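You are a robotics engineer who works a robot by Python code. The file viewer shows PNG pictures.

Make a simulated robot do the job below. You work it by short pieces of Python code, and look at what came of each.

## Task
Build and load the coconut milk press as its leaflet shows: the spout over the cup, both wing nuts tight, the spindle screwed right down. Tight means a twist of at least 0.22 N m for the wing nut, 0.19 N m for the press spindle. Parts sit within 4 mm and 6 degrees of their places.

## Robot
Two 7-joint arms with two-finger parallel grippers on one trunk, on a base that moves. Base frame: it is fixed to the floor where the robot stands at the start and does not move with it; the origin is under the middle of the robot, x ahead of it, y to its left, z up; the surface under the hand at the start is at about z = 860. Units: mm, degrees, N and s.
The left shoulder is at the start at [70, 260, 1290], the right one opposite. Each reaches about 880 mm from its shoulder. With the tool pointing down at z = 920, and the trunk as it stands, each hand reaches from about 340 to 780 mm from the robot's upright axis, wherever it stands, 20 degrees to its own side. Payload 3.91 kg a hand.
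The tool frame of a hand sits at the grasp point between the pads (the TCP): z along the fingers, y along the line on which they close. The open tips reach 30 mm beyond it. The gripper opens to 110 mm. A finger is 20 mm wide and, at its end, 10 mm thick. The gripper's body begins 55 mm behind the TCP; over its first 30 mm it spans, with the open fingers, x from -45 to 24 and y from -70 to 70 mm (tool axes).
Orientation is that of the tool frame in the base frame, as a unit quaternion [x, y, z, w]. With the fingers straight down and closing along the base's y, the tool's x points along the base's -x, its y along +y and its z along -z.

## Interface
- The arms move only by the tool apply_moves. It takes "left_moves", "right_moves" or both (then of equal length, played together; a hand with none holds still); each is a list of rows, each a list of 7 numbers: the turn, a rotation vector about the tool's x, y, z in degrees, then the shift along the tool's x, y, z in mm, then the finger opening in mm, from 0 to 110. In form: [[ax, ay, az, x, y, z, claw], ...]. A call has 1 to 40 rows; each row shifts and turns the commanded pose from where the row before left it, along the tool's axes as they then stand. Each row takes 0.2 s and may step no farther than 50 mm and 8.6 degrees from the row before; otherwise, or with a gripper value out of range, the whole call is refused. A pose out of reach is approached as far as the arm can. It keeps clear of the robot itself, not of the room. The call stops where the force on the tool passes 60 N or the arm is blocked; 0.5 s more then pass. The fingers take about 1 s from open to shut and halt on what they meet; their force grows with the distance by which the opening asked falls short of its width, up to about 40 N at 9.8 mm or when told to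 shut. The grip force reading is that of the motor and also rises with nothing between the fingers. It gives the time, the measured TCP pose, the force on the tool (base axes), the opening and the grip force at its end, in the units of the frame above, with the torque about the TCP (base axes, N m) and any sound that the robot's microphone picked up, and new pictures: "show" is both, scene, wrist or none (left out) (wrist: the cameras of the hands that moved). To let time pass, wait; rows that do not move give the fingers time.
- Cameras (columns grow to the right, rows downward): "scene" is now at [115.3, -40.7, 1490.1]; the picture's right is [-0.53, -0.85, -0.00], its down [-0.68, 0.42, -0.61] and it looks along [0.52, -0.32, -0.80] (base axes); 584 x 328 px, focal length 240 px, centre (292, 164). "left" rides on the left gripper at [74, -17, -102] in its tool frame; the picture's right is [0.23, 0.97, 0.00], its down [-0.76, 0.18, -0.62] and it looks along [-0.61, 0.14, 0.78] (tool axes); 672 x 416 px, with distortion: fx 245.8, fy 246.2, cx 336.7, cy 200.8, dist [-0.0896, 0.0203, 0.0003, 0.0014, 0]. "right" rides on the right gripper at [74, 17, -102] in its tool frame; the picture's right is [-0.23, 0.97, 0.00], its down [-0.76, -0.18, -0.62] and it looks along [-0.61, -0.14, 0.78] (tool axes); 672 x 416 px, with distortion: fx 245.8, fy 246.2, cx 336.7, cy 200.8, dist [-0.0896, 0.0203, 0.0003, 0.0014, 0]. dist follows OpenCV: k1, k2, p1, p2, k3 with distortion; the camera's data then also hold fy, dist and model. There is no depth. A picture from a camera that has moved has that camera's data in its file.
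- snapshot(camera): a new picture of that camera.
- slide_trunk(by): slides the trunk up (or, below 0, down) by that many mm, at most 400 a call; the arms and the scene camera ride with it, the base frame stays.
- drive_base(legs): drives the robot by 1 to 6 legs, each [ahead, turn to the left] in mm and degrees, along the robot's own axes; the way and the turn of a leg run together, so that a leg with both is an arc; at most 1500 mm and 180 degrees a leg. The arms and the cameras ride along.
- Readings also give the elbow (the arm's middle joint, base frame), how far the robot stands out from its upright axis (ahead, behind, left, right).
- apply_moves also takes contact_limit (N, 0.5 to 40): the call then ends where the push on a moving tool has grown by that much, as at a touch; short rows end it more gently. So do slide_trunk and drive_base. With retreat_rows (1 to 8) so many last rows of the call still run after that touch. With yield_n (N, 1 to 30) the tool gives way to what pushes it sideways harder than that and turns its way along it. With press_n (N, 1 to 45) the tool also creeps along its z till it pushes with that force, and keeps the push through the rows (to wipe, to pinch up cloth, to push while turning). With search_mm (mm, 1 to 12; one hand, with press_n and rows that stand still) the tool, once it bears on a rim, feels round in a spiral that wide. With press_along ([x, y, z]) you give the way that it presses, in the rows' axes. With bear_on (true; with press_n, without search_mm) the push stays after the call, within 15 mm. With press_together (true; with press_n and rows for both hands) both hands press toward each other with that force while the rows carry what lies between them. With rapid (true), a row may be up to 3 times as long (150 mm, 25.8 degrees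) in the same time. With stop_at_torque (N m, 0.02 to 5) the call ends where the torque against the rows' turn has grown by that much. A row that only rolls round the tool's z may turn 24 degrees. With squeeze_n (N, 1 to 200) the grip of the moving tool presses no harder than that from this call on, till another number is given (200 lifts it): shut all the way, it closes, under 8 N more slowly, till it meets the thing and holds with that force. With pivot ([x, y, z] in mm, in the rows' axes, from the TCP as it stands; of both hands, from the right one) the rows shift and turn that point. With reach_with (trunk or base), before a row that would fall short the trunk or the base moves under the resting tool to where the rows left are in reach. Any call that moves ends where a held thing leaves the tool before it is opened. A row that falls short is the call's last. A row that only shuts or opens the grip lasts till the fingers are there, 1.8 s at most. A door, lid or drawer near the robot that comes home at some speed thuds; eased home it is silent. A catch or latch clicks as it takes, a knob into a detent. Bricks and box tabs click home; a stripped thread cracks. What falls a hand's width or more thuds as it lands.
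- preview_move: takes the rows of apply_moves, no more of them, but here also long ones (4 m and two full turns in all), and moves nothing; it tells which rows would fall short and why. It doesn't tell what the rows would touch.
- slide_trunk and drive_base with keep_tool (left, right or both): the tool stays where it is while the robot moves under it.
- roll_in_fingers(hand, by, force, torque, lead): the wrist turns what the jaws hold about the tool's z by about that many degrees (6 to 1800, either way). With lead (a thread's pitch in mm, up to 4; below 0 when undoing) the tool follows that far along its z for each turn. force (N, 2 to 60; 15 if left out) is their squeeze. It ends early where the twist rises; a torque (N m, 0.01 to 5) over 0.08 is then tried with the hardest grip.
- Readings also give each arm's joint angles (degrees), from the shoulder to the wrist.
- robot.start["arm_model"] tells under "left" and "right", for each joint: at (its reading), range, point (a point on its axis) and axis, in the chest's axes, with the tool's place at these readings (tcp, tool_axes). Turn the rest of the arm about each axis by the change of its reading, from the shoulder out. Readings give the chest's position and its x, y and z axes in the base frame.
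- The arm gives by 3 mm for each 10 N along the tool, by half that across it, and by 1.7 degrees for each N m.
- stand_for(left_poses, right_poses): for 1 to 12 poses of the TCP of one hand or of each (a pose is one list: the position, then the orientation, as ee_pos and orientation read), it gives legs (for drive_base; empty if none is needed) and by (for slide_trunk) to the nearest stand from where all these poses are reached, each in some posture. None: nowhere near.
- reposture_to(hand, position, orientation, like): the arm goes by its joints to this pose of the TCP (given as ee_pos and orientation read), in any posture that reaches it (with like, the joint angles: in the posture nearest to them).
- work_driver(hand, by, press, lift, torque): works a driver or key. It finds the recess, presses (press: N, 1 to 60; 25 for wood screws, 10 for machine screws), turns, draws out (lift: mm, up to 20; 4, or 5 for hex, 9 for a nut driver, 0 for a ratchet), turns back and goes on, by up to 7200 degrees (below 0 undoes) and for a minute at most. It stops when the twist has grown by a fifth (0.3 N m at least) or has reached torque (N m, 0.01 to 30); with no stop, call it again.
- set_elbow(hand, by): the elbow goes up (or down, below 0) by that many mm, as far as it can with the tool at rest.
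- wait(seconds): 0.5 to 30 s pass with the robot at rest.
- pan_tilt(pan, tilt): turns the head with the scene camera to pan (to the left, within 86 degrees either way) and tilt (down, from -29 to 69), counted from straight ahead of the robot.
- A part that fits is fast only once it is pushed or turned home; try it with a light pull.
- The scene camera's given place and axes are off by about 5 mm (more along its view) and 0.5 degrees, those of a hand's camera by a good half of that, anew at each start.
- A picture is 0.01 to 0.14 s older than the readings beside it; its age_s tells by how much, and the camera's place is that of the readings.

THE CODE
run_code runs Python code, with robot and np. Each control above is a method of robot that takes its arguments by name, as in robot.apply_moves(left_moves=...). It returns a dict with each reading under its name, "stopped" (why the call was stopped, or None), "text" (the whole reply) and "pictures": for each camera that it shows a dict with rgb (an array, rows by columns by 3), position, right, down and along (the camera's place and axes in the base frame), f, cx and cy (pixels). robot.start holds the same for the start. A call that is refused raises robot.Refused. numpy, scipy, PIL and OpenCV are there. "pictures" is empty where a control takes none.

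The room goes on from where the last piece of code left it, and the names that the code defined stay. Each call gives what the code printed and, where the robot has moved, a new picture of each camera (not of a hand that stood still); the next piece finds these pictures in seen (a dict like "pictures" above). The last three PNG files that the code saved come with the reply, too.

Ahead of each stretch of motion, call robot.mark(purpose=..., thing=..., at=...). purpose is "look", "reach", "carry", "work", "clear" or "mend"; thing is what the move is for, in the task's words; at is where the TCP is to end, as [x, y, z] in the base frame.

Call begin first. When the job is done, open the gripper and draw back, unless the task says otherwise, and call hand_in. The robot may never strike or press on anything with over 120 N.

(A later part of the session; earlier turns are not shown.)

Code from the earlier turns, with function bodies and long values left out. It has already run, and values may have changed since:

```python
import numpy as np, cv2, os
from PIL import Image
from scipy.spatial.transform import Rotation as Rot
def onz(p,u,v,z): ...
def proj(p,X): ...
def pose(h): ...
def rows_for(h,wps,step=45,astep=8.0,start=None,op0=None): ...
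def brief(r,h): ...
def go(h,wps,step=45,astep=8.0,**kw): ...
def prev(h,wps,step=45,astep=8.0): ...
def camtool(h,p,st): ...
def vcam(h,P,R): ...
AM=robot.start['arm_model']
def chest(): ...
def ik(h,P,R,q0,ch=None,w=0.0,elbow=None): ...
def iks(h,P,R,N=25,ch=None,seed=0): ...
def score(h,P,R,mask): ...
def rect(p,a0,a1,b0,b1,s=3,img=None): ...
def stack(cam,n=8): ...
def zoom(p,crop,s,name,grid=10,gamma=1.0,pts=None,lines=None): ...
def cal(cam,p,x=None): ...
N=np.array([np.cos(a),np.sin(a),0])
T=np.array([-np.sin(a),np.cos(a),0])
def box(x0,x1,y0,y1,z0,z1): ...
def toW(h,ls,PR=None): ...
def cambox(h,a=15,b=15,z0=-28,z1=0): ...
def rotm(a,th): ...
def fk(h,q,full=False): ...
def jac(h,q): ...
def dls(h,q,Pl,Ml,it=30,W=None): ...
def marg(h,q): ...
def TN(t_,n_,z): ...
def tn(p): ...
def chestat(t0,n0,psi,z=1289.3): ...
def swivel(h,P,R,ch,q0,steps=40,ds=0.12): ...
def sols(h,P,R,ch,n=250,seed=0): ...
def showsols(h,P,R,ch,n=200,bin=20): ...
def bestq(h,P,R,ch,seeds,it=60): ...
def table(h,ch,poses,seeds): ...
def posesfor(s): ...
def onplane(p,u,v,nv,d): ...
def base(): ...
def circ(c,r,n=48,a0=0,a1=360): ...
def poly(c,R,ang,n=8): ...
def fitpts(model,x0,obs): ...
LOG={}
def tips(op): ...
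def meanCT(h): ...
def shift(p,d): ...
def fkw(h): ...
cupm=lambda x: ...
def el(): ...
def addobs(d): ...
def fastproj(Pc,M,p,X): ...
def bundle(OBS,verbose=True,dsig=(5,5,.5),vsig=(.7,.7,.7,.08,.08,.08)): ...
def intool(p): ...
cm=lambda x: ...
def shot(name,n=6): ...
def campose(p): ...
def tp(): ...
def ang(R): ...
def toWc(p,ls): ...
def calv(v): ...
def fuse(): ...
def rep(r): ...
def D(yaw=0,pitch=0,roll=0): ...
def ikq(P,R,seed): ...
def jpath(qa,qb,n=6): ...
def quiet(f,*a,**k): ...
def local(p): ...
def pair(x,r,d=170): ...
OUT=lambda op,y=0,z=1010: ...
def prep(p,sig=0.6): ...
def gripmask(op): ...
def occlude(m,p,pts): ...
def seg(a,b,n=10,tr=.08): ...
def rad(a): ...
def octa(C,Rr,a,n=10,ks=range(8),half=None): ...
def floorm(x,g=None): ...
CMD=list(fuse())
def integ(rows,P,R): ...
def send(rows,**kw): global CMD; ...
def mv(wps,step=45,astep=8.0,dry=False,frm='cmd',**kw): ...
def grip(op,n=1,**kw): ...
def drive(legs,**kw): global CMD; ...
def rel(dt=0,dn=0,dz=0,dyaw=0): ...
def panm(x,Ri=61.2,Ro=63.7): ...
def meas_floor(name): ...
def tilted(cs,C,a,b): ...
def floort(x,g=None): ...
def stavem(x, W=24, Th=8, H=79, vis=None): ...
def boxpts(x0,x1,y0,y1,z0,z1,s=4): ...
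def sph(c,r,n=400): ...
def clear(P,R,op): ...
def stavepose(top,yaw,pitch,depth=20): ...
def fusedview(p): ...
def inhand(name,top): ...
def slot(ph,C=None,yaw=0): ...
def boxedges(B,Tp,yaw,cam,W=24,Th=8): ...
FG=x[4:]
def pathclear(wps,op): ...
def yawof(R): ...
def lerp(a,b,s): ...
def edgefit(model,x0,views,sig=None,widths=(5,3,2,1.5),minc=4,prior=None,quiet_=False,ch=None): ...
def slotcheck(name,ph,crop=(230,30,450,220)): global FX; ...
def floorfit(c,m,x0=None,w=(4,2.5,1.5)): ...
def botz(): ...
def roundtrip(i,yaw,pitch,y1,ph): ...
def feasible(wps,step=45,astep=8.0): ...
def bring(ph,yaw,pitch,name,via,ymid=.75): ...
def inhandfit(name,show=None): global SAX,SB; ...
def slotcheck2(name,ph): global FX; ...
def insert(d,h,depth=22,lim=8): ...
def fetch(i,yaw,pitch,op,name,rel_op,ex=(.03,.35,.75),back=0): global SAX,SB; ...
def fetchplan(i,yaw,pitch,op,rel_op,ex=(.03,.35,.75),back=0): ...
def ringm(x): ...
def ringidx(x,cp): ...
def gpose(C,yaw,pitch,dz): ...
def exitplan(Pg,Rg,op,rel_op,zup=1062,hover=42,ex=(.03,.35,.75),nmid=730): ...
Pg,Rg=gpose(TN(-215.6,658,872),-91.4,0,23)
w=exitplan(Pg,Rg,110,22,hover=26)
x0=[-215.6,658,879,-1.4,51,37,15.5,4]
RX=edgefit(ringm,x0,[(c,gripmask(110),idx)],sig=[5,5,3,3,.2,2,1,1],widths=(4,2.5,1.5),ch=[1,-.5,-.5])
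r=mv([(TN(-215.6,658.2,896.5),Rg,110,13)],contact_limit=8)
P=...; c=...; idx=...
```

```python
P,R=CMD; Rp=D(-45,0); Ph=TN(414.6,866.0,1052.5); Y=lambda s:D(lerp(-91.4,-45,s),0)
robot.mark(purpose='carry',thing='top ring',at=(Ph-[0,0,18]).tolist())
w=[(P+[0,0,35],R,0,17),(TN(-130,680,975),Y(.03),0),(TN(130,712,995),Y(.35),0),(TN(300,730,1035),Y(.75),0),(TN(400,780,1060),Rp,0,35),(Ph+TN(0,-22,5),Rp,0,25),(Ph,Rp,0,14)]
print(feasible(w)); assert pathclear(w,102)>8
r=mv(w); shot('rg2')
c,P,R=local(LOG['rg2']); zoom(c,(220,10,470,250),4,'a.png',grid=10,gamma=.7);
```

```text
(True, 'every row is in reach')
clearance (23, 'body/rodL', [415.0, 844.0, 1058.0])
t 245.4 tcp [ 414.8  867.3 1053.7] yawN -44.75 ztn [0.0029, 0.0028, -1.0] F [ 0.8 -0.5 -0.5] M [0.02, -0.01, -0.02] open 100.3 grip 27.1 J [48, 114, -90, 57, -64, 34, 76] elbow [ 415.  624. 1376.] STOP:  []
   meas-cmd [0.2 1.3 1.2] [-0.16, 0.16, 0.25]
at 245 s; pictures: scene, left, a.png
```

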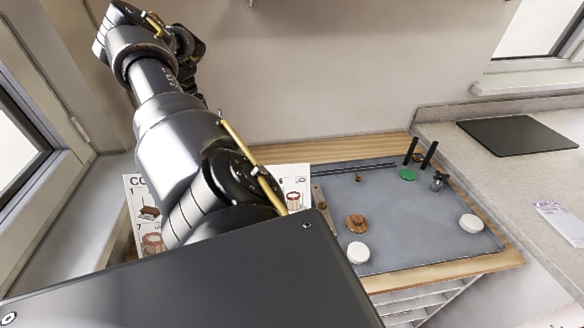

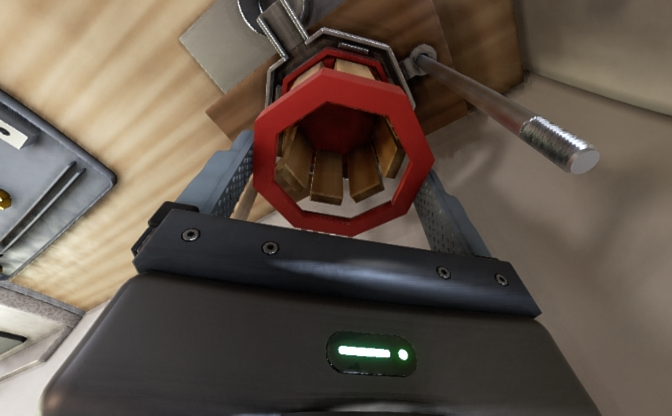

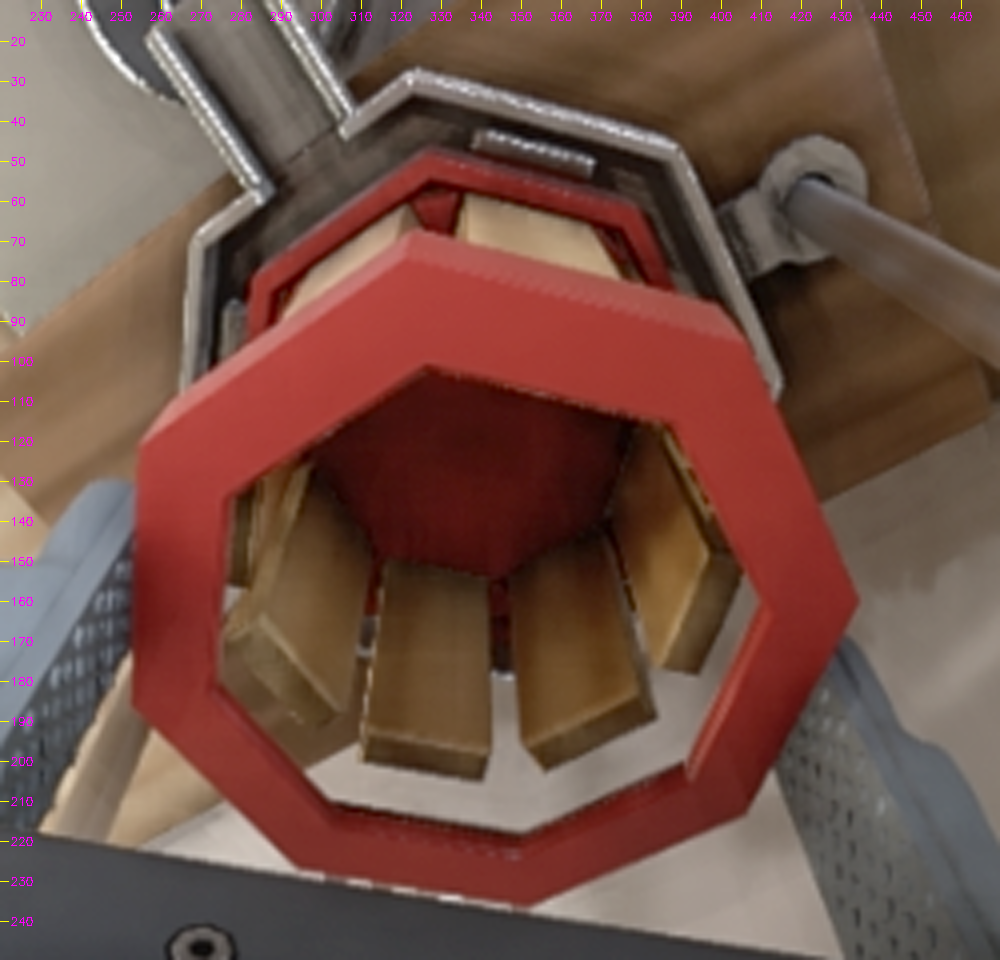

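```python
c,P,R=local(LOG['rg2']); Cr=P+R.apply([-.5,.2,17.7]); x0=[*tn(Cr),0.25,51,38.2,16.5,4]; idx=ringidx(x0,c['position'])
RX2=edgefit(ringm,x0,[(c,gripmask(102),idx)],sig=[2,2,.5,1,.2,.3,1,1],widths=(2.5,1.5),ch=[1,-.5,-.5])
print(R.inv().apply(TN(*RX2[:3])-P))
# mask: outside the ring's silhouette or inside its hole
C=TN(*RX2[:3]); oc=lambda C,Rr,a: np.array([C+rad(a+22.5+45*k)[0]*Rr/np.cos(np.pi/8) for k in range(8)])
m=occlude(gripmask(102),c,np.vstack([oc(C,51,RX2[3]),oc(C-[0,0,17],51,RX2[3])])); mout=m.copy()
h1=np.zeros_like(m); cv2.fillConvexPoly(h1,np.round(proj(c,oc(C,37,RX2[3]))).astype(np.int32),1); h2=np.zeros_like(m); cv2.fillConvexPoly(h2,np.round(proj(c,oc(C-[0,0,5],37,RX2[3]))).astype(np.int32),1); hole=h1&h2
def basket(x):
    Cb=TN(*x[:3]); out=[]
    for ph in(0,45,90,315):
        B=slot(ph,Cb,x[3]); es=boxedges(B,B+[0,0,x[4]],ph+x[3],c['position'])[0]; out+=[s for i,(u,s) in enumerate(es) if USE[ph][i]]
    return out+floorm(x[:4],FG)[:8]+[floorm(x[:4],FG)[16+k] for k in(0,1,2,7)]
USE={ph:[u and i%3!=1 for i,(u,s) in enumerate(boxedges(slot(ph,TN(414.8,866.4,948.3)),slot(ph,TN(414.8,866.4,1012)),ph,c['position'])[0])] for ph in(0,45,90,315)}
nb=len(basket([414,866,948,0,64]))
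BX=edgefit(basket,[414.6,866.3,948.3,0,63.7],[(c,hole,list(range(nb-12))+list(range(nb-4,nb))),(c,mout,[nb-12+k for k in(3,4,5,6)])],sig=[3,3,1,1.5,.7],widths=(3,2,1.5))
print('basket-ring',BX[:2]-RX2[:2],'yaw',BX[3]-RX2[3],'gap',RX2[2]-RX2[6]-BX[2]-BX[4])
zoom(c,(240,30,450,240),4.6,'a.png',grid=10,gamma=.7,lines=basket(BX)+[ringm(RX2)[i] for i in idx]);
```

```text
edgefit [414.49, 867.96, 1035.49, -0.09, 50.89, 37.89, 17.56, 4.0] sd [0.14, 0.19, 0.36, 0.34, 0.14, 0.14, 0.68, 1.0] n 91 med 0.30 in 0.95
[-0.7  0.2 18.2]
edgefit [415.37, 864.77, 949.25, 0.29, 64.38] sd [0.21, 0.17, 0.6, 0.3, 0.53] n 137 med 0.35 in 0.86
basket-ring [ 0.9 -3.2] yaw 0.38005657884921884 gap 4.291685257272334
at 245 s; pictures: a.png
```

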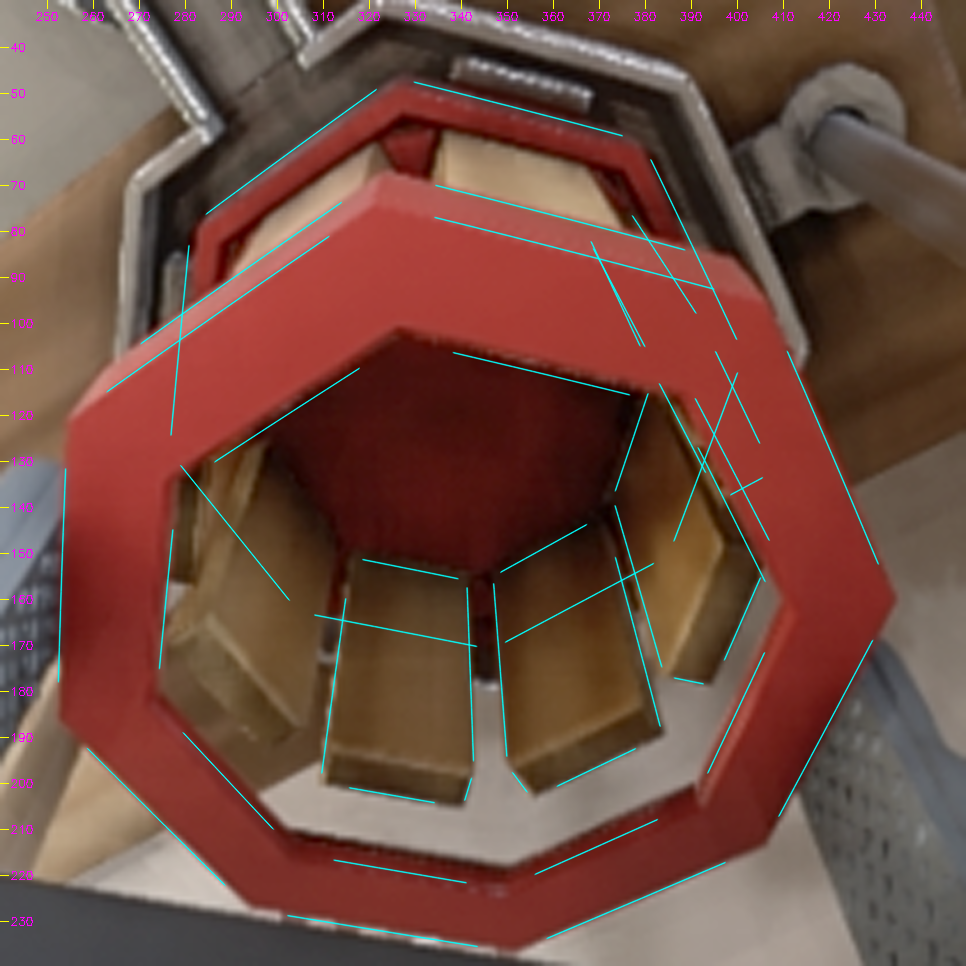

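```python
PH=(270,315,0,45)
def basket(x):
    Cb=TN(*x[:3]); out=[]
    for ph in PH:
        B=slot(ph,Cb,x[3]); es=boxedges(B,B+[0,0,x[4]],ph+x[3],c['position'])[0]; out+=[s for i,(u,s) in enumerate(es) if USE[ph][i]]
    return out+floorm(x[:4],FG)[:8]+[floorm(x[:4],FG)[16+k] for k in(6,7,0,1)]
USE={ph:[u and i%3!=1 for i,(u,s) in enumerate(boxedges(slot(ph,TN(414.8,866.4,948.3)),slot(ph,TN(414.8,866.4,1012)),ph,c['position'])[0])] for ph in PH}
nb=len(basket([414,866,948,0,64]))
BX=edgefit(basket,[415,865,948.3,0,63.7],[(c,hole,list(range(nb-12))+list(range(nb-4,nb))),(c,mout,[nb-12+k for k in(2,3,4,5)])],sig=[3,3,1,1.5,.7],widths=(3,2,1.5))
print('basket-ring',BX[:2]-RX2[:2],'yaw',BX[3]-RX2[3],'gap',RX2[2]-RX2[6]-BX[2]-BX[4])
BX_=edgefit(basket,BX,[(c,hole,list(range(nb-12)))],sig=[3,3,.3,1.5,.3],widths=(2,1.5))
zoom(c,(240,30,450,240),4.6,'a.png',grid=10,gamma=.7,lines=basket(BX)[:nb-12]+basket(BX)[nb-10:nb-6]);
```

```text
edgefit [415.6, 864.79, 948.94, 0.07, 64.58] sd [0.16, 0.14, 0.58, 0.24, 0.51] n 166 med 0.32 in 0.83
basket-ring [ 1.1 -3.2] yaw 0.16318853712509884 gap 4.414845842380572
edgefit [415.22, 865.05, 948.85, 0.48, 64.49] sd [0.22, 0.25, 0.26, 0.3, 0.26] n 137 med 0.28 in 0.84
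at 245 s; pictures: a.png
```

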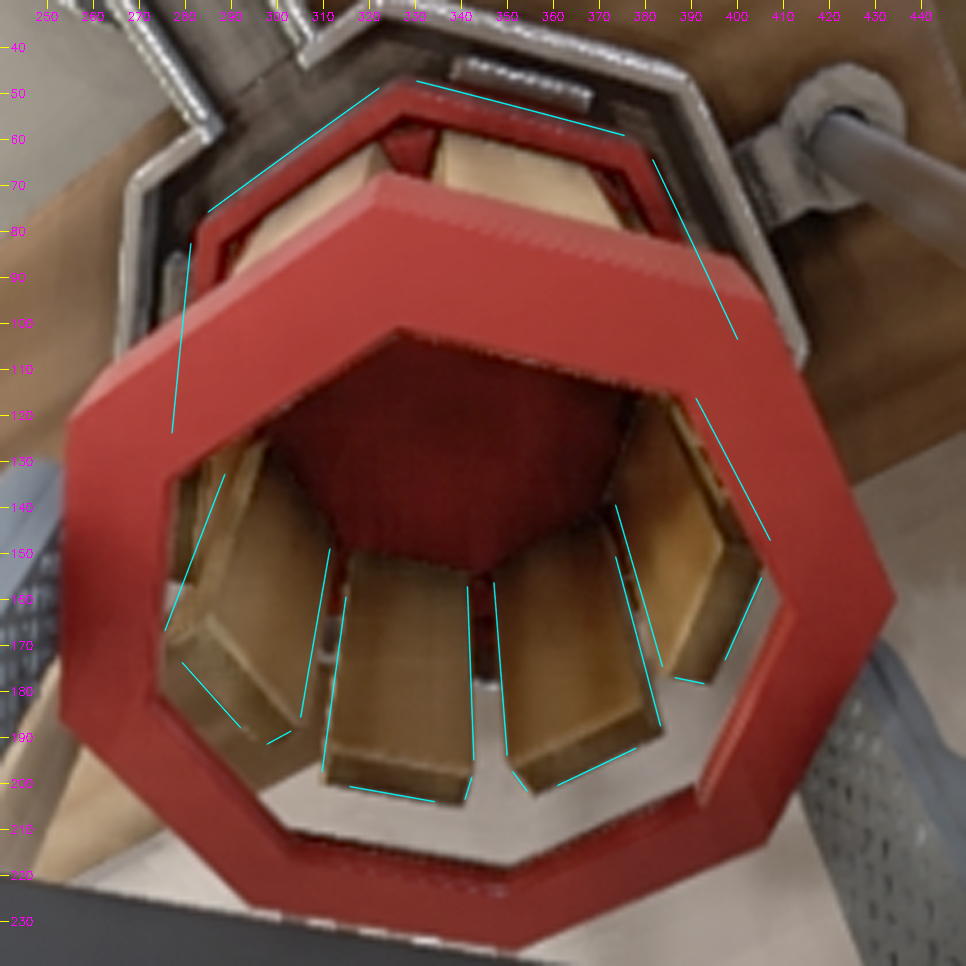

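```python
P1=CMD[0]+TN(.9,-3.0,0)
r=mv([(P1-[0,0,1.5],Rp,0,2),(P1-[0,0,23],Rp,0,3)],contact_limit=8)
P,R=fuse(); print('ring top z',(P+R.apply([-.6,.2,18]))[2])
```

```text
t 247.7 tcp [ 415.6  862.  1033.7] yawN -44.69 ztn [-0.0021, 0.0038, -1.0] F [-0.5  1.2  5.4] M [0.02, -0.11, 0.03] open 100.3 grip 26.7 J [53, 114, -95, 59, -62, 32, 78] elbow [ 420.  620. 1367.] STOP:  []
   meas-cmd [ 0.1 -1.   4.2] [-0.22, -0.12, 0.31]
ring top z 1015.7485772517222
at 248 s; pictures: scene, left
```

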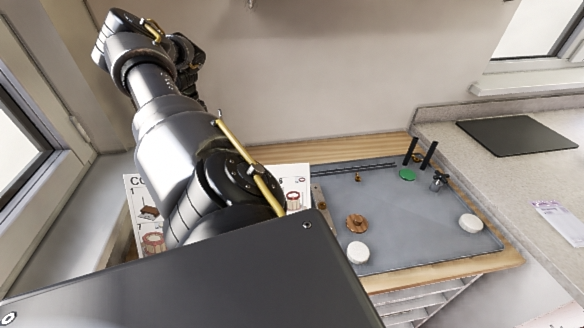

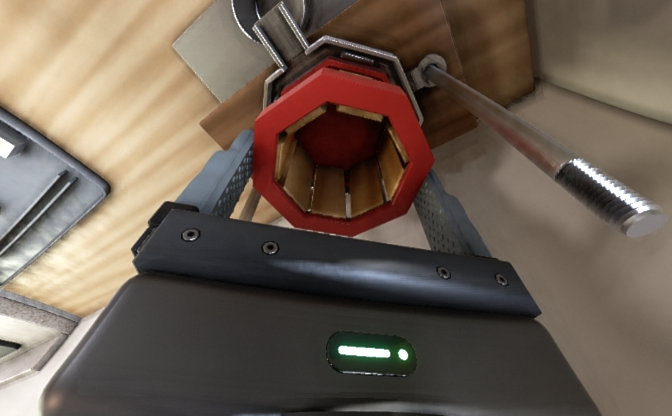

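```python
shot('rg3'); c,P,R=local(LOG['rg3']); zoom(c,(240,30,450,240),4.6,'a.png',grid=10,gamma=.7);
print(tn(P),tn(CMD[0]),base())
```

```text
[ 415.6  862.  1033.7] [ 415.5  863.  1029.5] (array([ 282. ,   16.1, 1291.9]), np.float64(-79.92063179679637))
at 248 s; pictures: a.png
```

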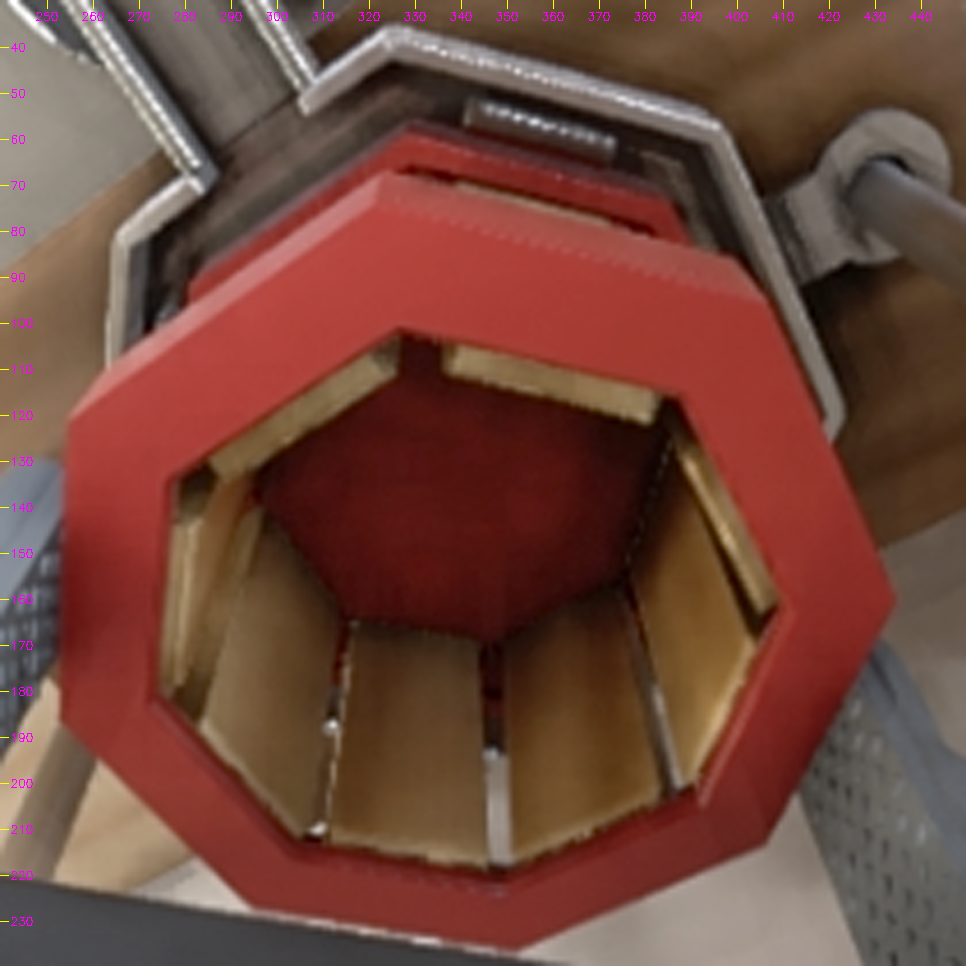

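```python
def virt(wps,turn,fwd=0,pre=0):
    """waypoints as they lie relative to the robot after it has turned (and driven ahead), put back in today's stand"""
    cp,cR=chest(); O=cp*[1,1,0]; Z=Rot.from_euler('z',turn,degrees=True); hd=Z.apply(cR[:,0])*[1,1,0]
    return [(O+Z.inv().apply(w[0]-O-hd*fwd),Z.inv()*w[1],*w[2:]) for w in wps]
def ride(P,R,turn,fwd=0):
    cp,cR=chest(); O=cp*[1,1,0]; Z=Rot.from_euler('z',turn,degrees=True); hd=Z.apply(cR[:,0])*[1,1,0]
    return O+hd*fwd+Z.apply(P-O),Z*R
def prev(w,n=170):
    rows=rows_for('left',w,140,25,start=CMD); t=robot.preview_move(left_moves=rows)['text']; return 'ok' if 'every row' in t else '%d rows: '%len(rows)+t[:n]
# stored views of the tray parts
for nm in LOG:
    c,P,R=local(LOG[nm]); s=''
    for k,p in dict(w1=TN(-23.6,411.6,875),w2=TN(-400,442,875),gr=TN(-328.9,678.1,871),fo=TN(-59.4,506.3,885),sp=TN(-387,599,920)).items():
        if (p-c['position'])@c['along']>50:
            u,v=proj(c,p[None])[0]
            if 15<u<657 and 15<v<400 and gripmask(LOG[nm]['open'])[int(v),int(u)] and np.linalg.norm(p-c['position'])<420: s+=' %s(%d,%d,d%d)'%(k,u,v,np.linalg.norm(p-c['position']))
    if s: print(nm,s)
ex=[(TN(415.5,863,1056),Rp,110),(TN(400,770,1056),Rp,100)]
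for turn in(0,-20,-33,-45):
    for yaw in(-60,-90,-135):
        Pg,Rg=gpose(TN(-23.6,411.6,875),yaw,0,24)
        Pr,Rr=ride(*ex[-1][:2],turn)
        mid=[(TN(150,720,1010),D(-60,0),100),(TN(-20,640,990),D(lerp(-60,yaw,.5),0),100)] if turn==0 else []
        print(turn,yaw,tn(Pr),prev(ex+virt(mid+[(Pg+[0,0,45],Rg,80),(Pg,Rg,80)],turn)))
```

```text
cup0  w2(272,134,d304) sp(400,47,d233)
cup1  sp(478,107,d117)
cup2  w2(178,179,d362) gr(371,130,d280) sp(296,197,d265)
cup3  w2(177,197,d382) gr(359,157,d292) sp(287,219,d286)
fl0  sp(54,274,d375)
fl1  sp(75,328,d330)
s6b  w2(40,109,d387) gr(263,108,d213) sp(174,173,d269)
s7a  w2(66,170,d411) gr(264,164,d250)
rg0  w2(114,268,d360)
rg1  w2(98,286,d352)
0 -60 [ 400.  770. 1056.] 9 rows: left hand would fall short: row 8, 9 (row 8: joint 1, 7 at its end (1 is at the shoulder); short by 58.0 mm and 0.0 degrees; another posture of the arm reaches the last p
0 -90 [ 400.  770. 1056.] 9 rows: left hand would fall short: row 9 (row 9: joint 1, 2 at its end (1 is at the shoulder); short by 29.0 mm and 0.0 degrees; another posture of the arm reaches the last pose
0 -135 [ 400.  770. 1056.] 9 rows: left hand would fall short: row 9 (row 9: joint 1, 2 at its end (1 is at the shoulder); short by 29.0 mm and 0.0 degrees; another posture of the arm reaches the last pose
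-20 -60 [ 135.   764.9 1056. ] ok
-20 -90 [ 135.   764.9 1056. ] ok
-20 -135 [ 135.   764.9 1056. ] ok
-33 -60 [ -29.6  712.6 1056. ] ok
-33 -90 [ -29.6  712.6 1056. ] ok
-33 -135 [ -29.6  712.6 1056. ] ok
-45 -60 [-167.7  632.6 1056. ] ok
-45 -90 [-167.7  632.6 1056. ] ok
-45 -135 [-167.7  632.6 1056. ] ok
at 248 s; pictures: scene
```

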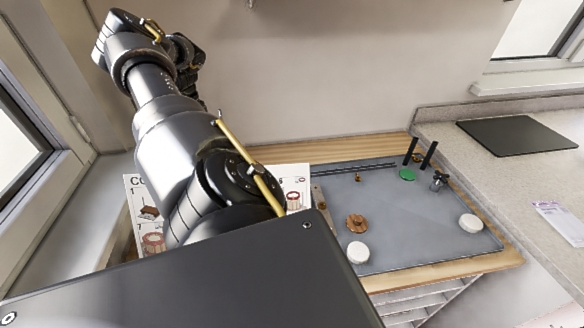

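```python
def gp(t,n,z,yaw,pitch=0,dz=24): return gpose(TN(t,n,z),yaw,pitch,dz)
for turn in(-8,-12,-16,-20,-25):
    out=[]
    Pr,Rr=ride(*ex[-1][:2],turn); st=ex+virt([(TN(250,730,1030),D(-70,0),80)],turn)
    for nm,w in dict(press=[(TN(400,770,1060),D(-45,0),0),(TN(415,865,1060),D(-45,0),0),(TN(415,865,1010),D(-45,0),0)],
                 w1=[(TN(-20,640,990),D(-80),0),(TN(-23.6,411.6,940),D(-90),0),(TN(-23.6,411.6,897),D(-90),0)],
                 gr=[(TN(0,700,990),D(-80),0),(TN(-329,678,940),D(-90),0),(TN(-329,678,895),D(-90),0)],
                 w2=[(TN(0,700,990),D(-80),0),(TN(-400,442,940),D(-90),0),(TN(-400,442,895),D(-90),0)],
                 sp=[(TN(0,700,990),D(-80),0),(TN(-387,599,1050),D(-90),0),(TN(-387,599,945),D(-90),0)],
                 rodL=[(TN(400,770,1160),D(-45,0),0),(TN(498.7,866.7,1160),D(-45,0),0),(TN(498.7,866.7,1100),D(-45,0),0)]).items():
        print(turn,nm,prev(st+virt(w,turn),110))
```

```text
-8 press ok
-8 w1 ok
-8 gr 9 rows: left hand would fall short: row 8, 9 (row 8: joint 3 at its end (1 is at the shoulder); short by 50.0 mm and 1
-8 w2 10 rows: left hand would fall short: row 9, 10 (row 9: joint 3 at its end (1 is at the shoulder); short by 6.0 mm and 0
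-8 sp 9 rows: left hand would fall short: row 8, 9 (row 8: joint 3 at its end (1 is at the shoulder); short by 67.0 mm and 2
-8 rodL ok
-12 press ok
-12 w1 ok
-12 gr 9 rows: left hand would fall short: row 8, 9 (row 8: joint 3 at its end (1 is at the shoulder); short by 35.0 mm and 1
-12 w2 ok
-12 sp 9 rows: left hand would fall short: row 8, 9 (row 8: joint 1, 2 at its end (1 is at the shoulder); short by 53.0 mm an
-12 rodL ok
-16 press ok
-16 w1 ok
-16 gr 9 rows: left hand would fall short: row 8, 9 (row 8: joint 3 at its end (1 is at the shoulder); short by 21.0 mm and 1
-16 w2 ok
-16 sp 9 rows: left hand would fall short: row 8, 9 (row 8: joint 1 at its end (1 is at the shoulder); short by 29.0 mm and 1
-16 rodL 7 rows: left hand would fall short: row 7 (row 7: joint 3 at its end (1 is at the shoulder); short by 60.0 mm and 0.0 
-20 press ok
-20 w1 ok
-20 gr 9 rows: left hand would fall short: row 8, 9 (row 8: joint 3 at its end (1 is at the shoulder); short by 8.0 mm and 0.
-20 w2 ok
-20 sp 9 rows: left hand would fall short: row 8, 9 (row 8: joint 1 at its end (1 is at the shoulder); short by 4.0 mm and 0.
-20 rodL 7 rows: left hand would fall short: row 6, 7 (row 6: joint 3 at its end (1 is at the shoulder); short by 25.0 mm and 0
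-25 press 8 rows: left hand would fall short: row 7, 8 (row 7: joint 3 at its end (1 is at the shoulder); short by 13.0 mm and 0
-25 w1 ok
-25 gr ok
-25 w2 ok
-25 sp 10 rows: left hand would fall short: row 10 (row 10: joint 1 at its end (1 is at the shoulder); short by 68.0 mm and 0.
-25 rodL 8 rows: left hand would fall short: row 7, 8 (row 7: joint 3 at its end (1 is at the shoulder); short by 53.0 mm and 0
at 248 s; pictures: scene
```

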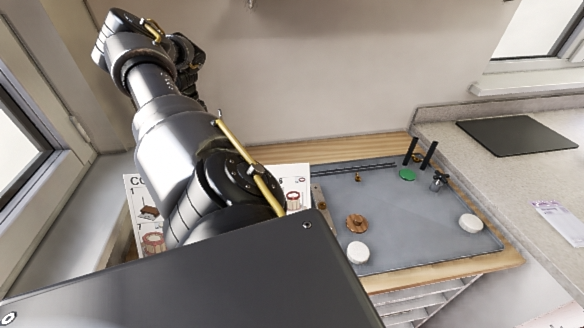

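```python
def trip(t,n,z,yaw,p,yp,zs=(995,1035)):
    Pg,Rg=gp(t,n,z,yaw,p); Pp,Rq=gp(415,865,1022,yp,p); Y=lambda s:D(lerp(yaw,yp,s),p)
    via=TN(min(max(t+120,-150),0),max(n+60,640),975)
    return [(via,Y(.05),80),(Pg+[0,0,40],Rg,80),(Pg,Rg,80),(Pg+[0,0,35],Rg,0),(via,Y(.05),0),(TN(130,712,zs[0]),Y(.4),0),(TN(300,735,zs[1]),Y(.8),0),(TN(400,780,1064),Rq,0),(Pp+[0,0,12],Rq,0),(Pp,Rq,0)]
for turn in(-14,-17,-20):
    st=ex
    for nm,a in dict(w1=(-23.6,411.6,872,-90,0,-45),w1b=(-23.6,411.6,872,-70,5,-30),gr=(-329,678,868,-70,10,-30),gr2=(-329,678,868,-60,15,-20),w2=(-400,442,872,-90,5,-30),fo=(-59.4,506.3,885,-90,0,-45)).items():
        print(turn,nm,prev(st+virt(trip(*a),turn),140))
```

```text
-14 w1 ok
-14 w1b 17 rows: left hand would fall short: row 7 (row 7: joint 1 at its end (1 is at the shoulder); short by 6.0 mm and 0.0 degrees; another posture of the
-14 gr ok
-14 gr2 ok
-14 w2 ok
-14 fo ok
-17 w1 ok
-17 w1b ok
-17 gr ok
-17 gr2 ok
-17 w2 ok
-17 fo ok
-20 w1 ok
-20 w1b ok
-20 gr ok
-20 gr2 ok
-20 w2 ok
-20 fo ok
at 248 s; pictures: scene
```

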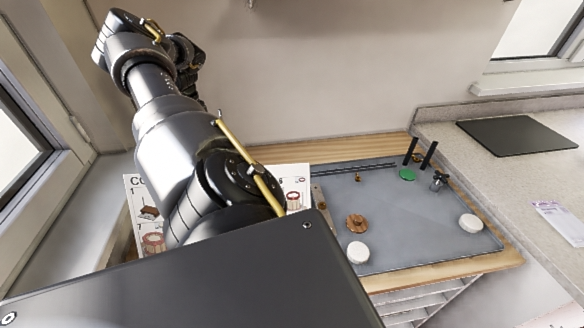

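```python
r=robot.preview_move(left_moves=rows_for('left',ex,140,25,start=CMD)); print({k:v for k,v in r.items() if k!='pictures'})
print(AM['left']['range'])
```

```text
{'stopped': None, 'text': 'every row is in reach', 'every row is in reach': ''}
[[-66.0, 170.0], [-23.0, 147.0], [-147.0, 147.0], [2.0, 144.0], [-84.0, 84.0], [-115.0, 115.0], [-172.0, 172.0]]
at 248 s; pictures: scene
```

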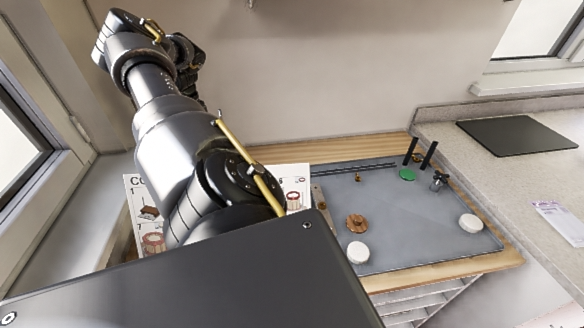

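```python
for a in((-23.6,411.6,872,-90,0),(-59.4,506.3,885,-90,0)):
    Pg,Rg=gp(*a); Pv,Rv=virt([(Pg,Rg)],-17)[0]; print(a); b={}
    for s in sols('left',Pv,Rv,chest(),200):
        k=(int(np.floor(s[0]/12)),s[1][1]>90)
        if k not in b or s[2]>b[k][2]: b[k]=s
    for k in sorted(b): s=b[k]; print('   sw %4d'%s[0],np.round(s[1]).astype(int),'m %d j%d'%(s[2],s[3]),np.round(tn(ride(TN(*s[4]),Rv,-17)[0])))
```

```text
(-23.6, 411.6, 872, -90, 0)
   sw   46 [ 92   9 132 136  57 -27 141] m 8 j4 [-197.  301. 1282.]
   sw   52 [ 95  12 136 136  50 -28 142] m 8 j4 [-194.  321. 1302.]
   sw   60 [100  17 143 136  39 -28 142] m 4 j3 [-186.  354. 1329.]
   sw  105 [-65 127  -2 135 -21 -28 146] m 1 j1 [ -70.  543. 1360.]
   sw  111 [-65 121   4 135 -29 -28 146] m 1 j1 [ -49.  563. 1348.]
   sw  131 [ 100   75 -143  136  -55  -27  148] m 4 j3 [  19.  609. 1288.]
   sw  135 [  91   77 -131  136  -60  -27  148] m 8 j4 [  30.  614. 1274.]
   sw  145 [ 55  80 -87 136 -71 -27 149] m 8 j4 [  56.  620. 1236.]
(-59.4, 506.3, 885, -90, 0)
   sw   19 [ 79  10 107 120  82 -17 147] m 2 j5 [-187.  315. 1214.]
   sw   34 [ 90  14 118 121  65 -14 145] m 18 j5 [-191.  341. 1276.]
   sw   41 [ 94  17 123 121  57 -13 144] m 22 j4 [-187.  357. 1303.]
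   sw   49 [100  21 129 121  48 -12 143] m 18 j3 [-179.  380. 1332.]
   sw   62 [108  28 138 122  33 -11 140] m 9 j3 [-155.  422. 1372.]
   sw   77 [117  37 147 122  15 -10 138] m 0 j3 [-117.  475. 1401.]
   sw   83 [-59 138 -30 122   7 -10 136] m 6 j1 [ -95.  500. 1408.]
   sw   90 [-56 133 -26 122   0 -10 135] m 10 j1 [ -74.  522. 1409.]
   sw  110 [-46 118 -15 122 -25 -10 131] m 20 j1 [   0.  586. 1388.]
   sw  121 [-41 110 -10 122 -37 -11 129] m 22 j4 [  35.  609. 1364.]
   sw  140 [-38  94   4 121 -59 -13 126] m 22 j4 [  92.  635. 1299.]
   sw  145 [  98   89 -127  121  -65  -14  125] m 19 j5 [ 105.  638. 1278.]
   sw  144 [-52  91  22 121 -63 -14 125] m 14 j1 [ 102.  637. 1283.]
   sw  156 [-20  82   1 120 -77 -16 124] m 7 j5 [ 125.  637. 1233.]
at 248 s; pictures: none, as the robot has not moved
```

```python
robot.mark(purpose='clear',thing='top ring',at=TN(400,770,1056).tolist())
r=mv([(CMD[0]+[0,0,2.5],Rp,110)])
w=[(TN(415.5,863,1058),Rp,110,15),(TN(400,770,1056),D(-50,0),90,35)]
assert pathclear(w,110)>8
r=mv(w); shot('rg4')
c,P,R=local(LOG['rg4']); zoom(c,(300,100,560,290),3.6,'a.png',grid=10,gamma=.7)
Pg,Rg=gp(-23.6,411.6,872,-90,0)
robot.mark(purpose='reach',thing='first white cake',at=Pg.tolist())
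r=drive([[0,-17]])
```

```text
t 248.5 tcp [ 416.5  863.1 1033.4] yawN -44.92 ztn [-0.0014, 0.0019, -1.0] F [ 0.6  0.1 -0.7] M [-0.01, 0.01, 0.03] open 110.1 grip 0.1 J [53, 114, -95, 58, -62, 32, 77] elbow [ 418.  622. 1365.] STOP:  []
   meas-cmd [1.  0.1 1.4] [-0.11, -0.08, 0.08]
clearance (26, 'lump/rodR', [416.0, 863.0, 1045.0])
t 250.0 tcp [ 400.9  768.5 1057.3] yawN -49.95 ztn [-0.0007, 0.0024, -1.0] F [ 0.  -1.  -0.8] M [-0.02, -0.02, -0.01] open 90.1 grip 0.1 J [59, 129, -90, 92, -65, 19, 87] elbow [ 494.  558. 1406.] STOP:  []
   meas-cmd [ 0.9 -1.5  1.3] [-0.14, -0.04, 0.05]
t 251.5 tcp [ 177.   771.9 1056.8] yawN -67.08 ztn [-0.0009, -0.0027, -1.0] F [-0.   0.9  0.2] M [-0.02, -0.0, 0.0] open 90.1 grip 0.0 J [59, 129, -90, 91, -65, 19, 86] elbow [ 326.  604. 1404.] STOP:  []
   base (array([ 282.1,   19.3, 1292. ]), np.float64(-96.95770135591891))
at 252 s; pictures: scene, right, left, a.png
```

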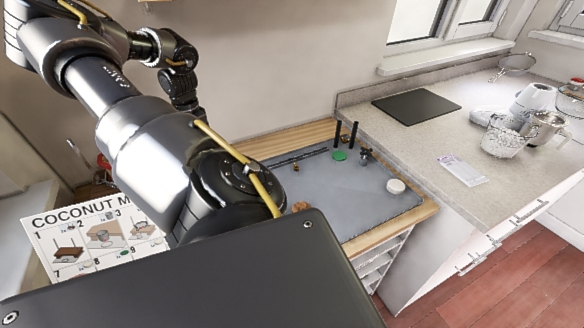

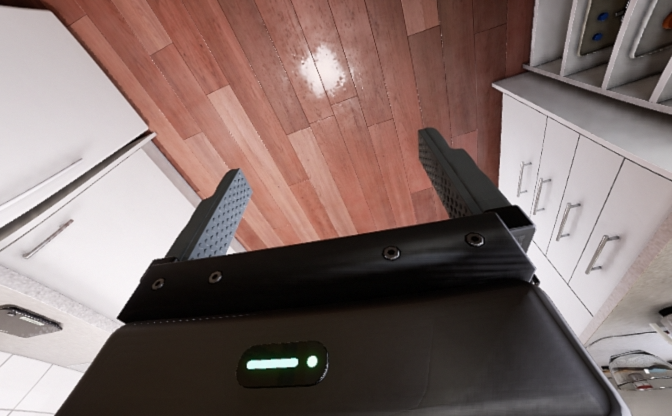

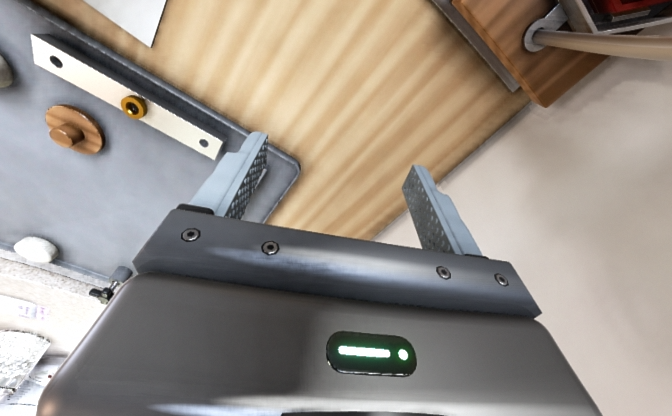

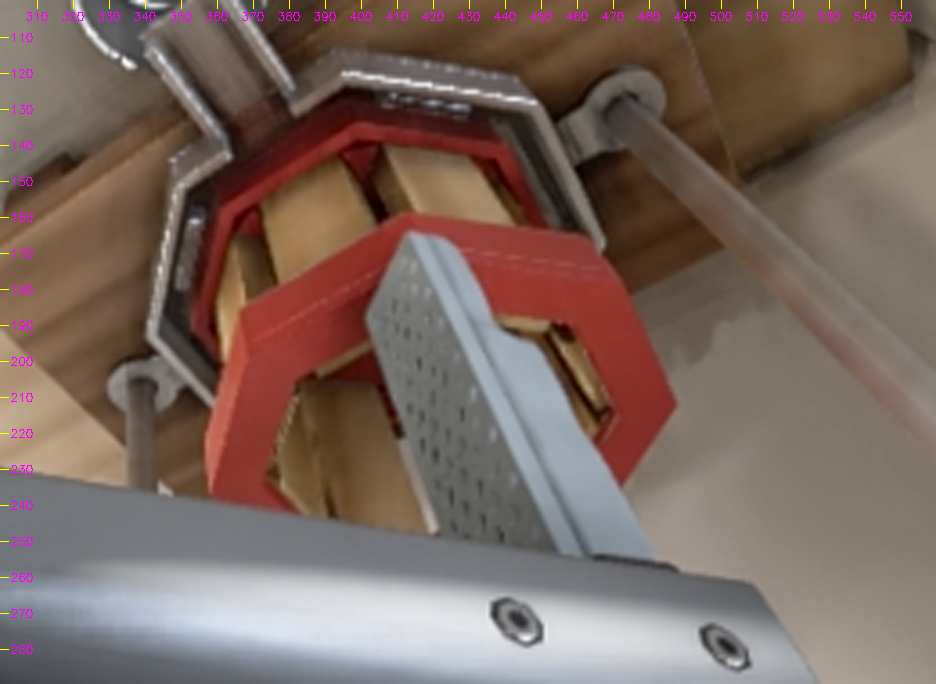

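```python
shot('k0')
w=[(TN(20,700,1010),D(-80),85),(TN(-45,600,975),D(-90),80),(TN(-35,470,950),Rg,80),(Pg+[0,0,34],Rg,80,30)]
r=mv(w); shot('w1a'); c,P,R=local(LOG['w1a']); zoom(c,(260,60,420,200),6,'a.png',grid=10,gamma=1.2);
```

```text
t 254.6 tcp [-24.9 410.3 929.9] yawN -89.61 ztn [-0.0005, 0.0069, -1.0] F [0.3 0.3 0. ] M [0.03, -0.0, 0.03] open 79.9 grip 0.1 J [54, 80, -78, 141, -80, -22, 156] elbow [  58.  622. 1241.] STOP:  []
   meas-cmd [-1.3 -1.3 -0.1] [-0.39, -0.03, 0.39]
at 255 s; pictures: scene, left, a.png
```

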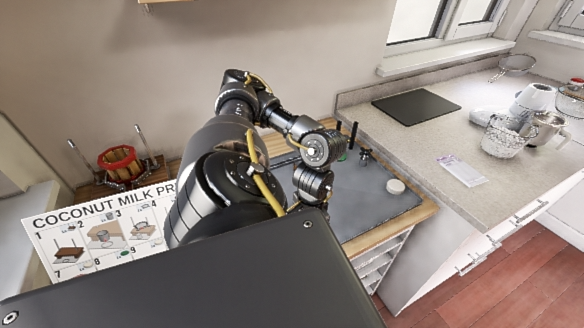

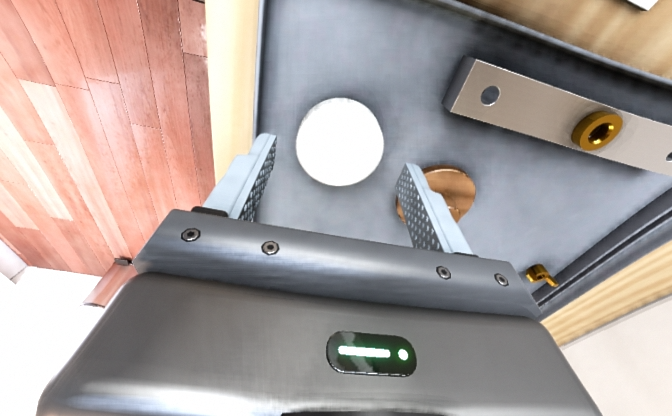

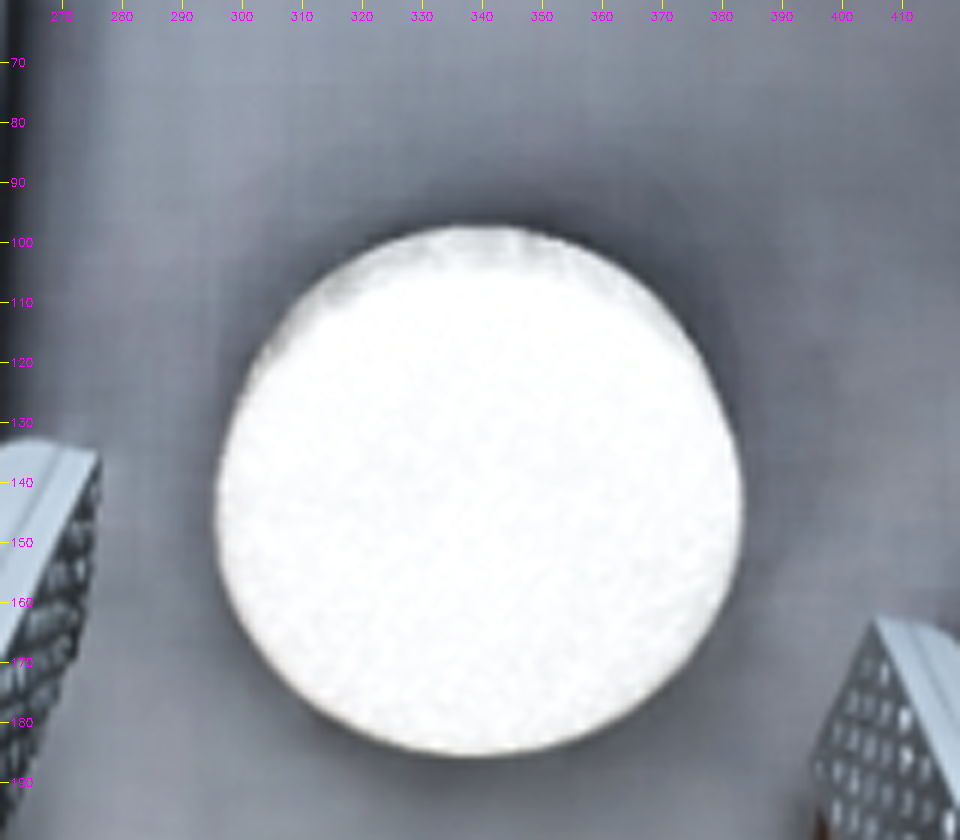

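```python
def cylsil(C,r,H,cp,n=30):
    """top centre C; visible silhouette arcs (far top rim, near bottom rim, near top rim)"""
    v=(cp-C)*[1,1,0]; dd=np.linalg.norm(v); a0=np.arctan2(v[1],v[0]); al=np.arccos(min(r/dd,1)) if dd>r else 0.02
    arc=lambda c_,a,b:c_+r*np.stack([np.cos(np.linspace(a,b,n)),np.sin(np.linspace(a,b,n)),np.zeros(n)],1)
    return [arc(C,a0+al,a0+2*np.pi-al),arc(C-[0,0,H],a0-al,a0+al),arc(C,a0-al,a0+al)]
def cylfit(names,x0,zb=863,sig=(6,6,3,2),idx=(0,1),w=(6,3,1.5),ch=None,masks=None):
    cs=[local(LOG[n])[0] for n in names]
    mod=lambda x:sum([cylsil(TN(*x[:3]),x[3],x[2]-zb,c['position']) for c in cs],[])
    x=edgefit(mod,x0,[(c,gripmask(LOG[n]['open']) if masks is None else masks[k],[3*k+i for i in idx]) for k,(c,n) in enumerate(zip(cs,names))],sig=sig,widths=w,ch=ch); return x,mod(x)
W1,L=cylfit(['w1a'],[-23.6,411.6,879,30])
a=zoom(c,(260,60,420,200),4,None,grid=10,gamma=2,lines=L[:3])
W2,L=cylfit(['s6b','s7a','rg0','cup2'],[-400,442,879,30],sig=(10,10,3,2))
c2=local(LOG['cup2'])[0]; b=zoom(c2,(138,144,218,214),8,None,grid=10,lines=L[9:11])
Image.fromarray(np.hstack([a,b])).save('a.png')
```

```text
edgefit [-25.81, 410.97, 880.39, 30.46] sd [0.38, 0.16, 1.09, 0.3] n 60 med 0.09 in 1.00
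edgefit [-403.23, 441.56, 885.78, 28.39] sd [0.34, 0.32, 0.34, 0.24] n 98 med 0.31 in 0.92
at 255 s; pictures: a.png
```

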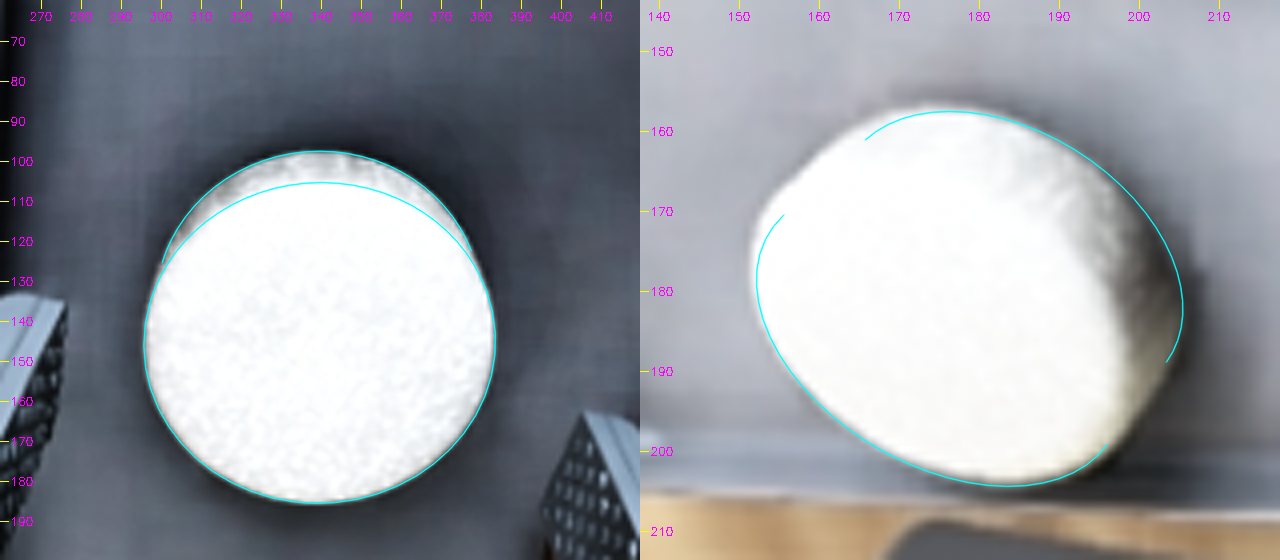

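```python
Pg=TN(-25.0,411.4,901.5)
r=mv([(Pg+TN(.8,.8,0),D(-90.3),72,14)],contact_limit=8)
grip(0,squeeze_n=12); shot('w1b'); x,L=cylfit(['w1b'],[-25.5,411,881,30.4],sig=(6,6,1,1))
c,P,R=local(LOG['w1b']); CB=R.inv().apply(TN(x[0],x[1],863)-P); print('bottom centre in tool',CB)
zoom(c,(260,60,420,220),5,'a.png',grid=10,gamma=1.5,lines=L);
```

```text
t 256.2 tcp [-25.4 411.5 902. ] yawN -90.11 ztn [0.0, 0.0062, -1.0] F [-0.2 -0.5  0.5] M [0.04, 0.01, 0.01] open 72.1 grip 0.1 J [50, 79, -80, 137, -75, -26, 150] elbow [  55.  620. 1232.] STOP:  []
   meas-cmd [-1.2 -0.7  0.5] [-0.36, 0.0, 0.19]
t 257.6 tcp [-25.3 411.8 902.3] yawN -90.10 ztn [0.0004, 0.006, -1.0] F [0.2 0.7 0.9] M [0.02, 0.01, 0.03] open 58.7 grip 11.3 J [50, 79, -80, 137, -75, -26, 150] elbow [  55.  620. 1232.] STOP:  []
   meas-cmd [-1.1 -0.4  0.8] [-0.34, 0.02, 0.2]
edgefit [-26.78, 412.74, 880.88, 30.61] sd [0.34, 0.16, 0.75, 0.28] n 44 med 0.08 in 1.00
bottom centre in tool [-1.5  0.7 39.3]
at 258 s; pictures: scene, left, a.png
```

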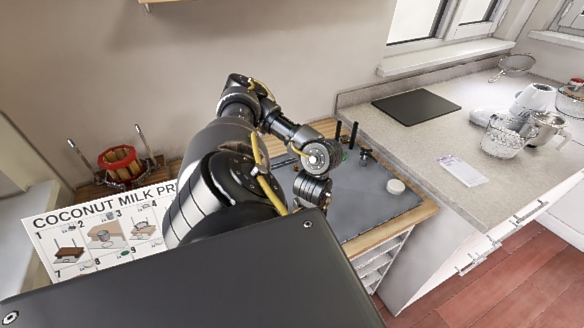

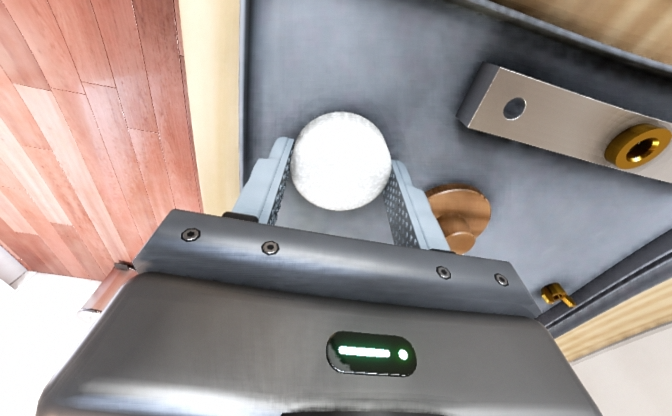

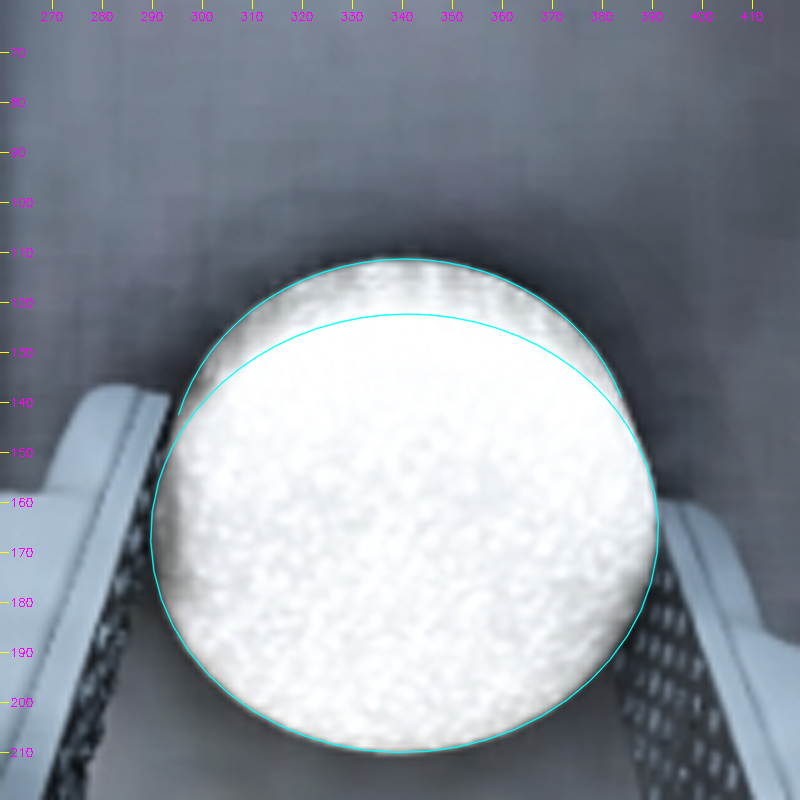

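```python
BC=TN(415.2,865.2,1016)
def tobasket(first,yaw0,p,yp,Ph,thing,op,zin=None,p0=None):
    Rq=D(yp,p); p0=p if p0 is None else p0; Y=lambda s:D(lerp(yaw0,yp,s),lerp(p0,p,s)); robot.mark(purpose='carry',thing=thing,at=Ph.tolist())
    for zs in((1010,1045),(995,1035),(985,1010)):
        w=first+[(TN(130,712,zs[0]),Y(.4),0),(TN(300,738,zs[1]),Y(.8),0),(TN(398,782,Ph[2]+5),Rq,0,35),(Ph+TN(0,-20,3),Rq,0,25),(Ph,Rq,0,14)]
        ok,tx=feasible(w)
        if ok: break
        print(tx)
    assert ok and pathclear(w,op)>8
    return mv(w)
P,R=CMD; Rq=D(-45,0); Ph=BC+[0,0,4]-Rq.apply(CB)
r=tobasket([(P+[0,0,34],R,0,17),(TN(-40,500,965),R,0),(TN(-35,630,985),D(-86),0)],-90,0,-45,Ph,'first white cake',60)
shot('w1c'); c,P,R=local(LOG['w1c']); zoom(c,(240,30,450,240),4.6,'a.png',grid=10,gamma=.8);
```

```text
clearance (25, 'body/rodL', [416.0, 844.0, 1062.0])
t 263.2 tcp [ 416.7  862.1 1061.2] yawN -44.62 ztn [-0.0016, 0.0049, -1.0] F [ 0.6  1.2 -1.1] M [0.01, -0.03, -0.01] open 58.7 grip 11.1 J [64, 126, -128, 42, -53, 52, 72] elbow [ 331.  609. 1364.] STOP:  []
   meas-cmd [ 0.9 -1.5  1.9] [-0.28, -0.1, 0.38]
at 263 s; pictures: scene, left, a.png
```

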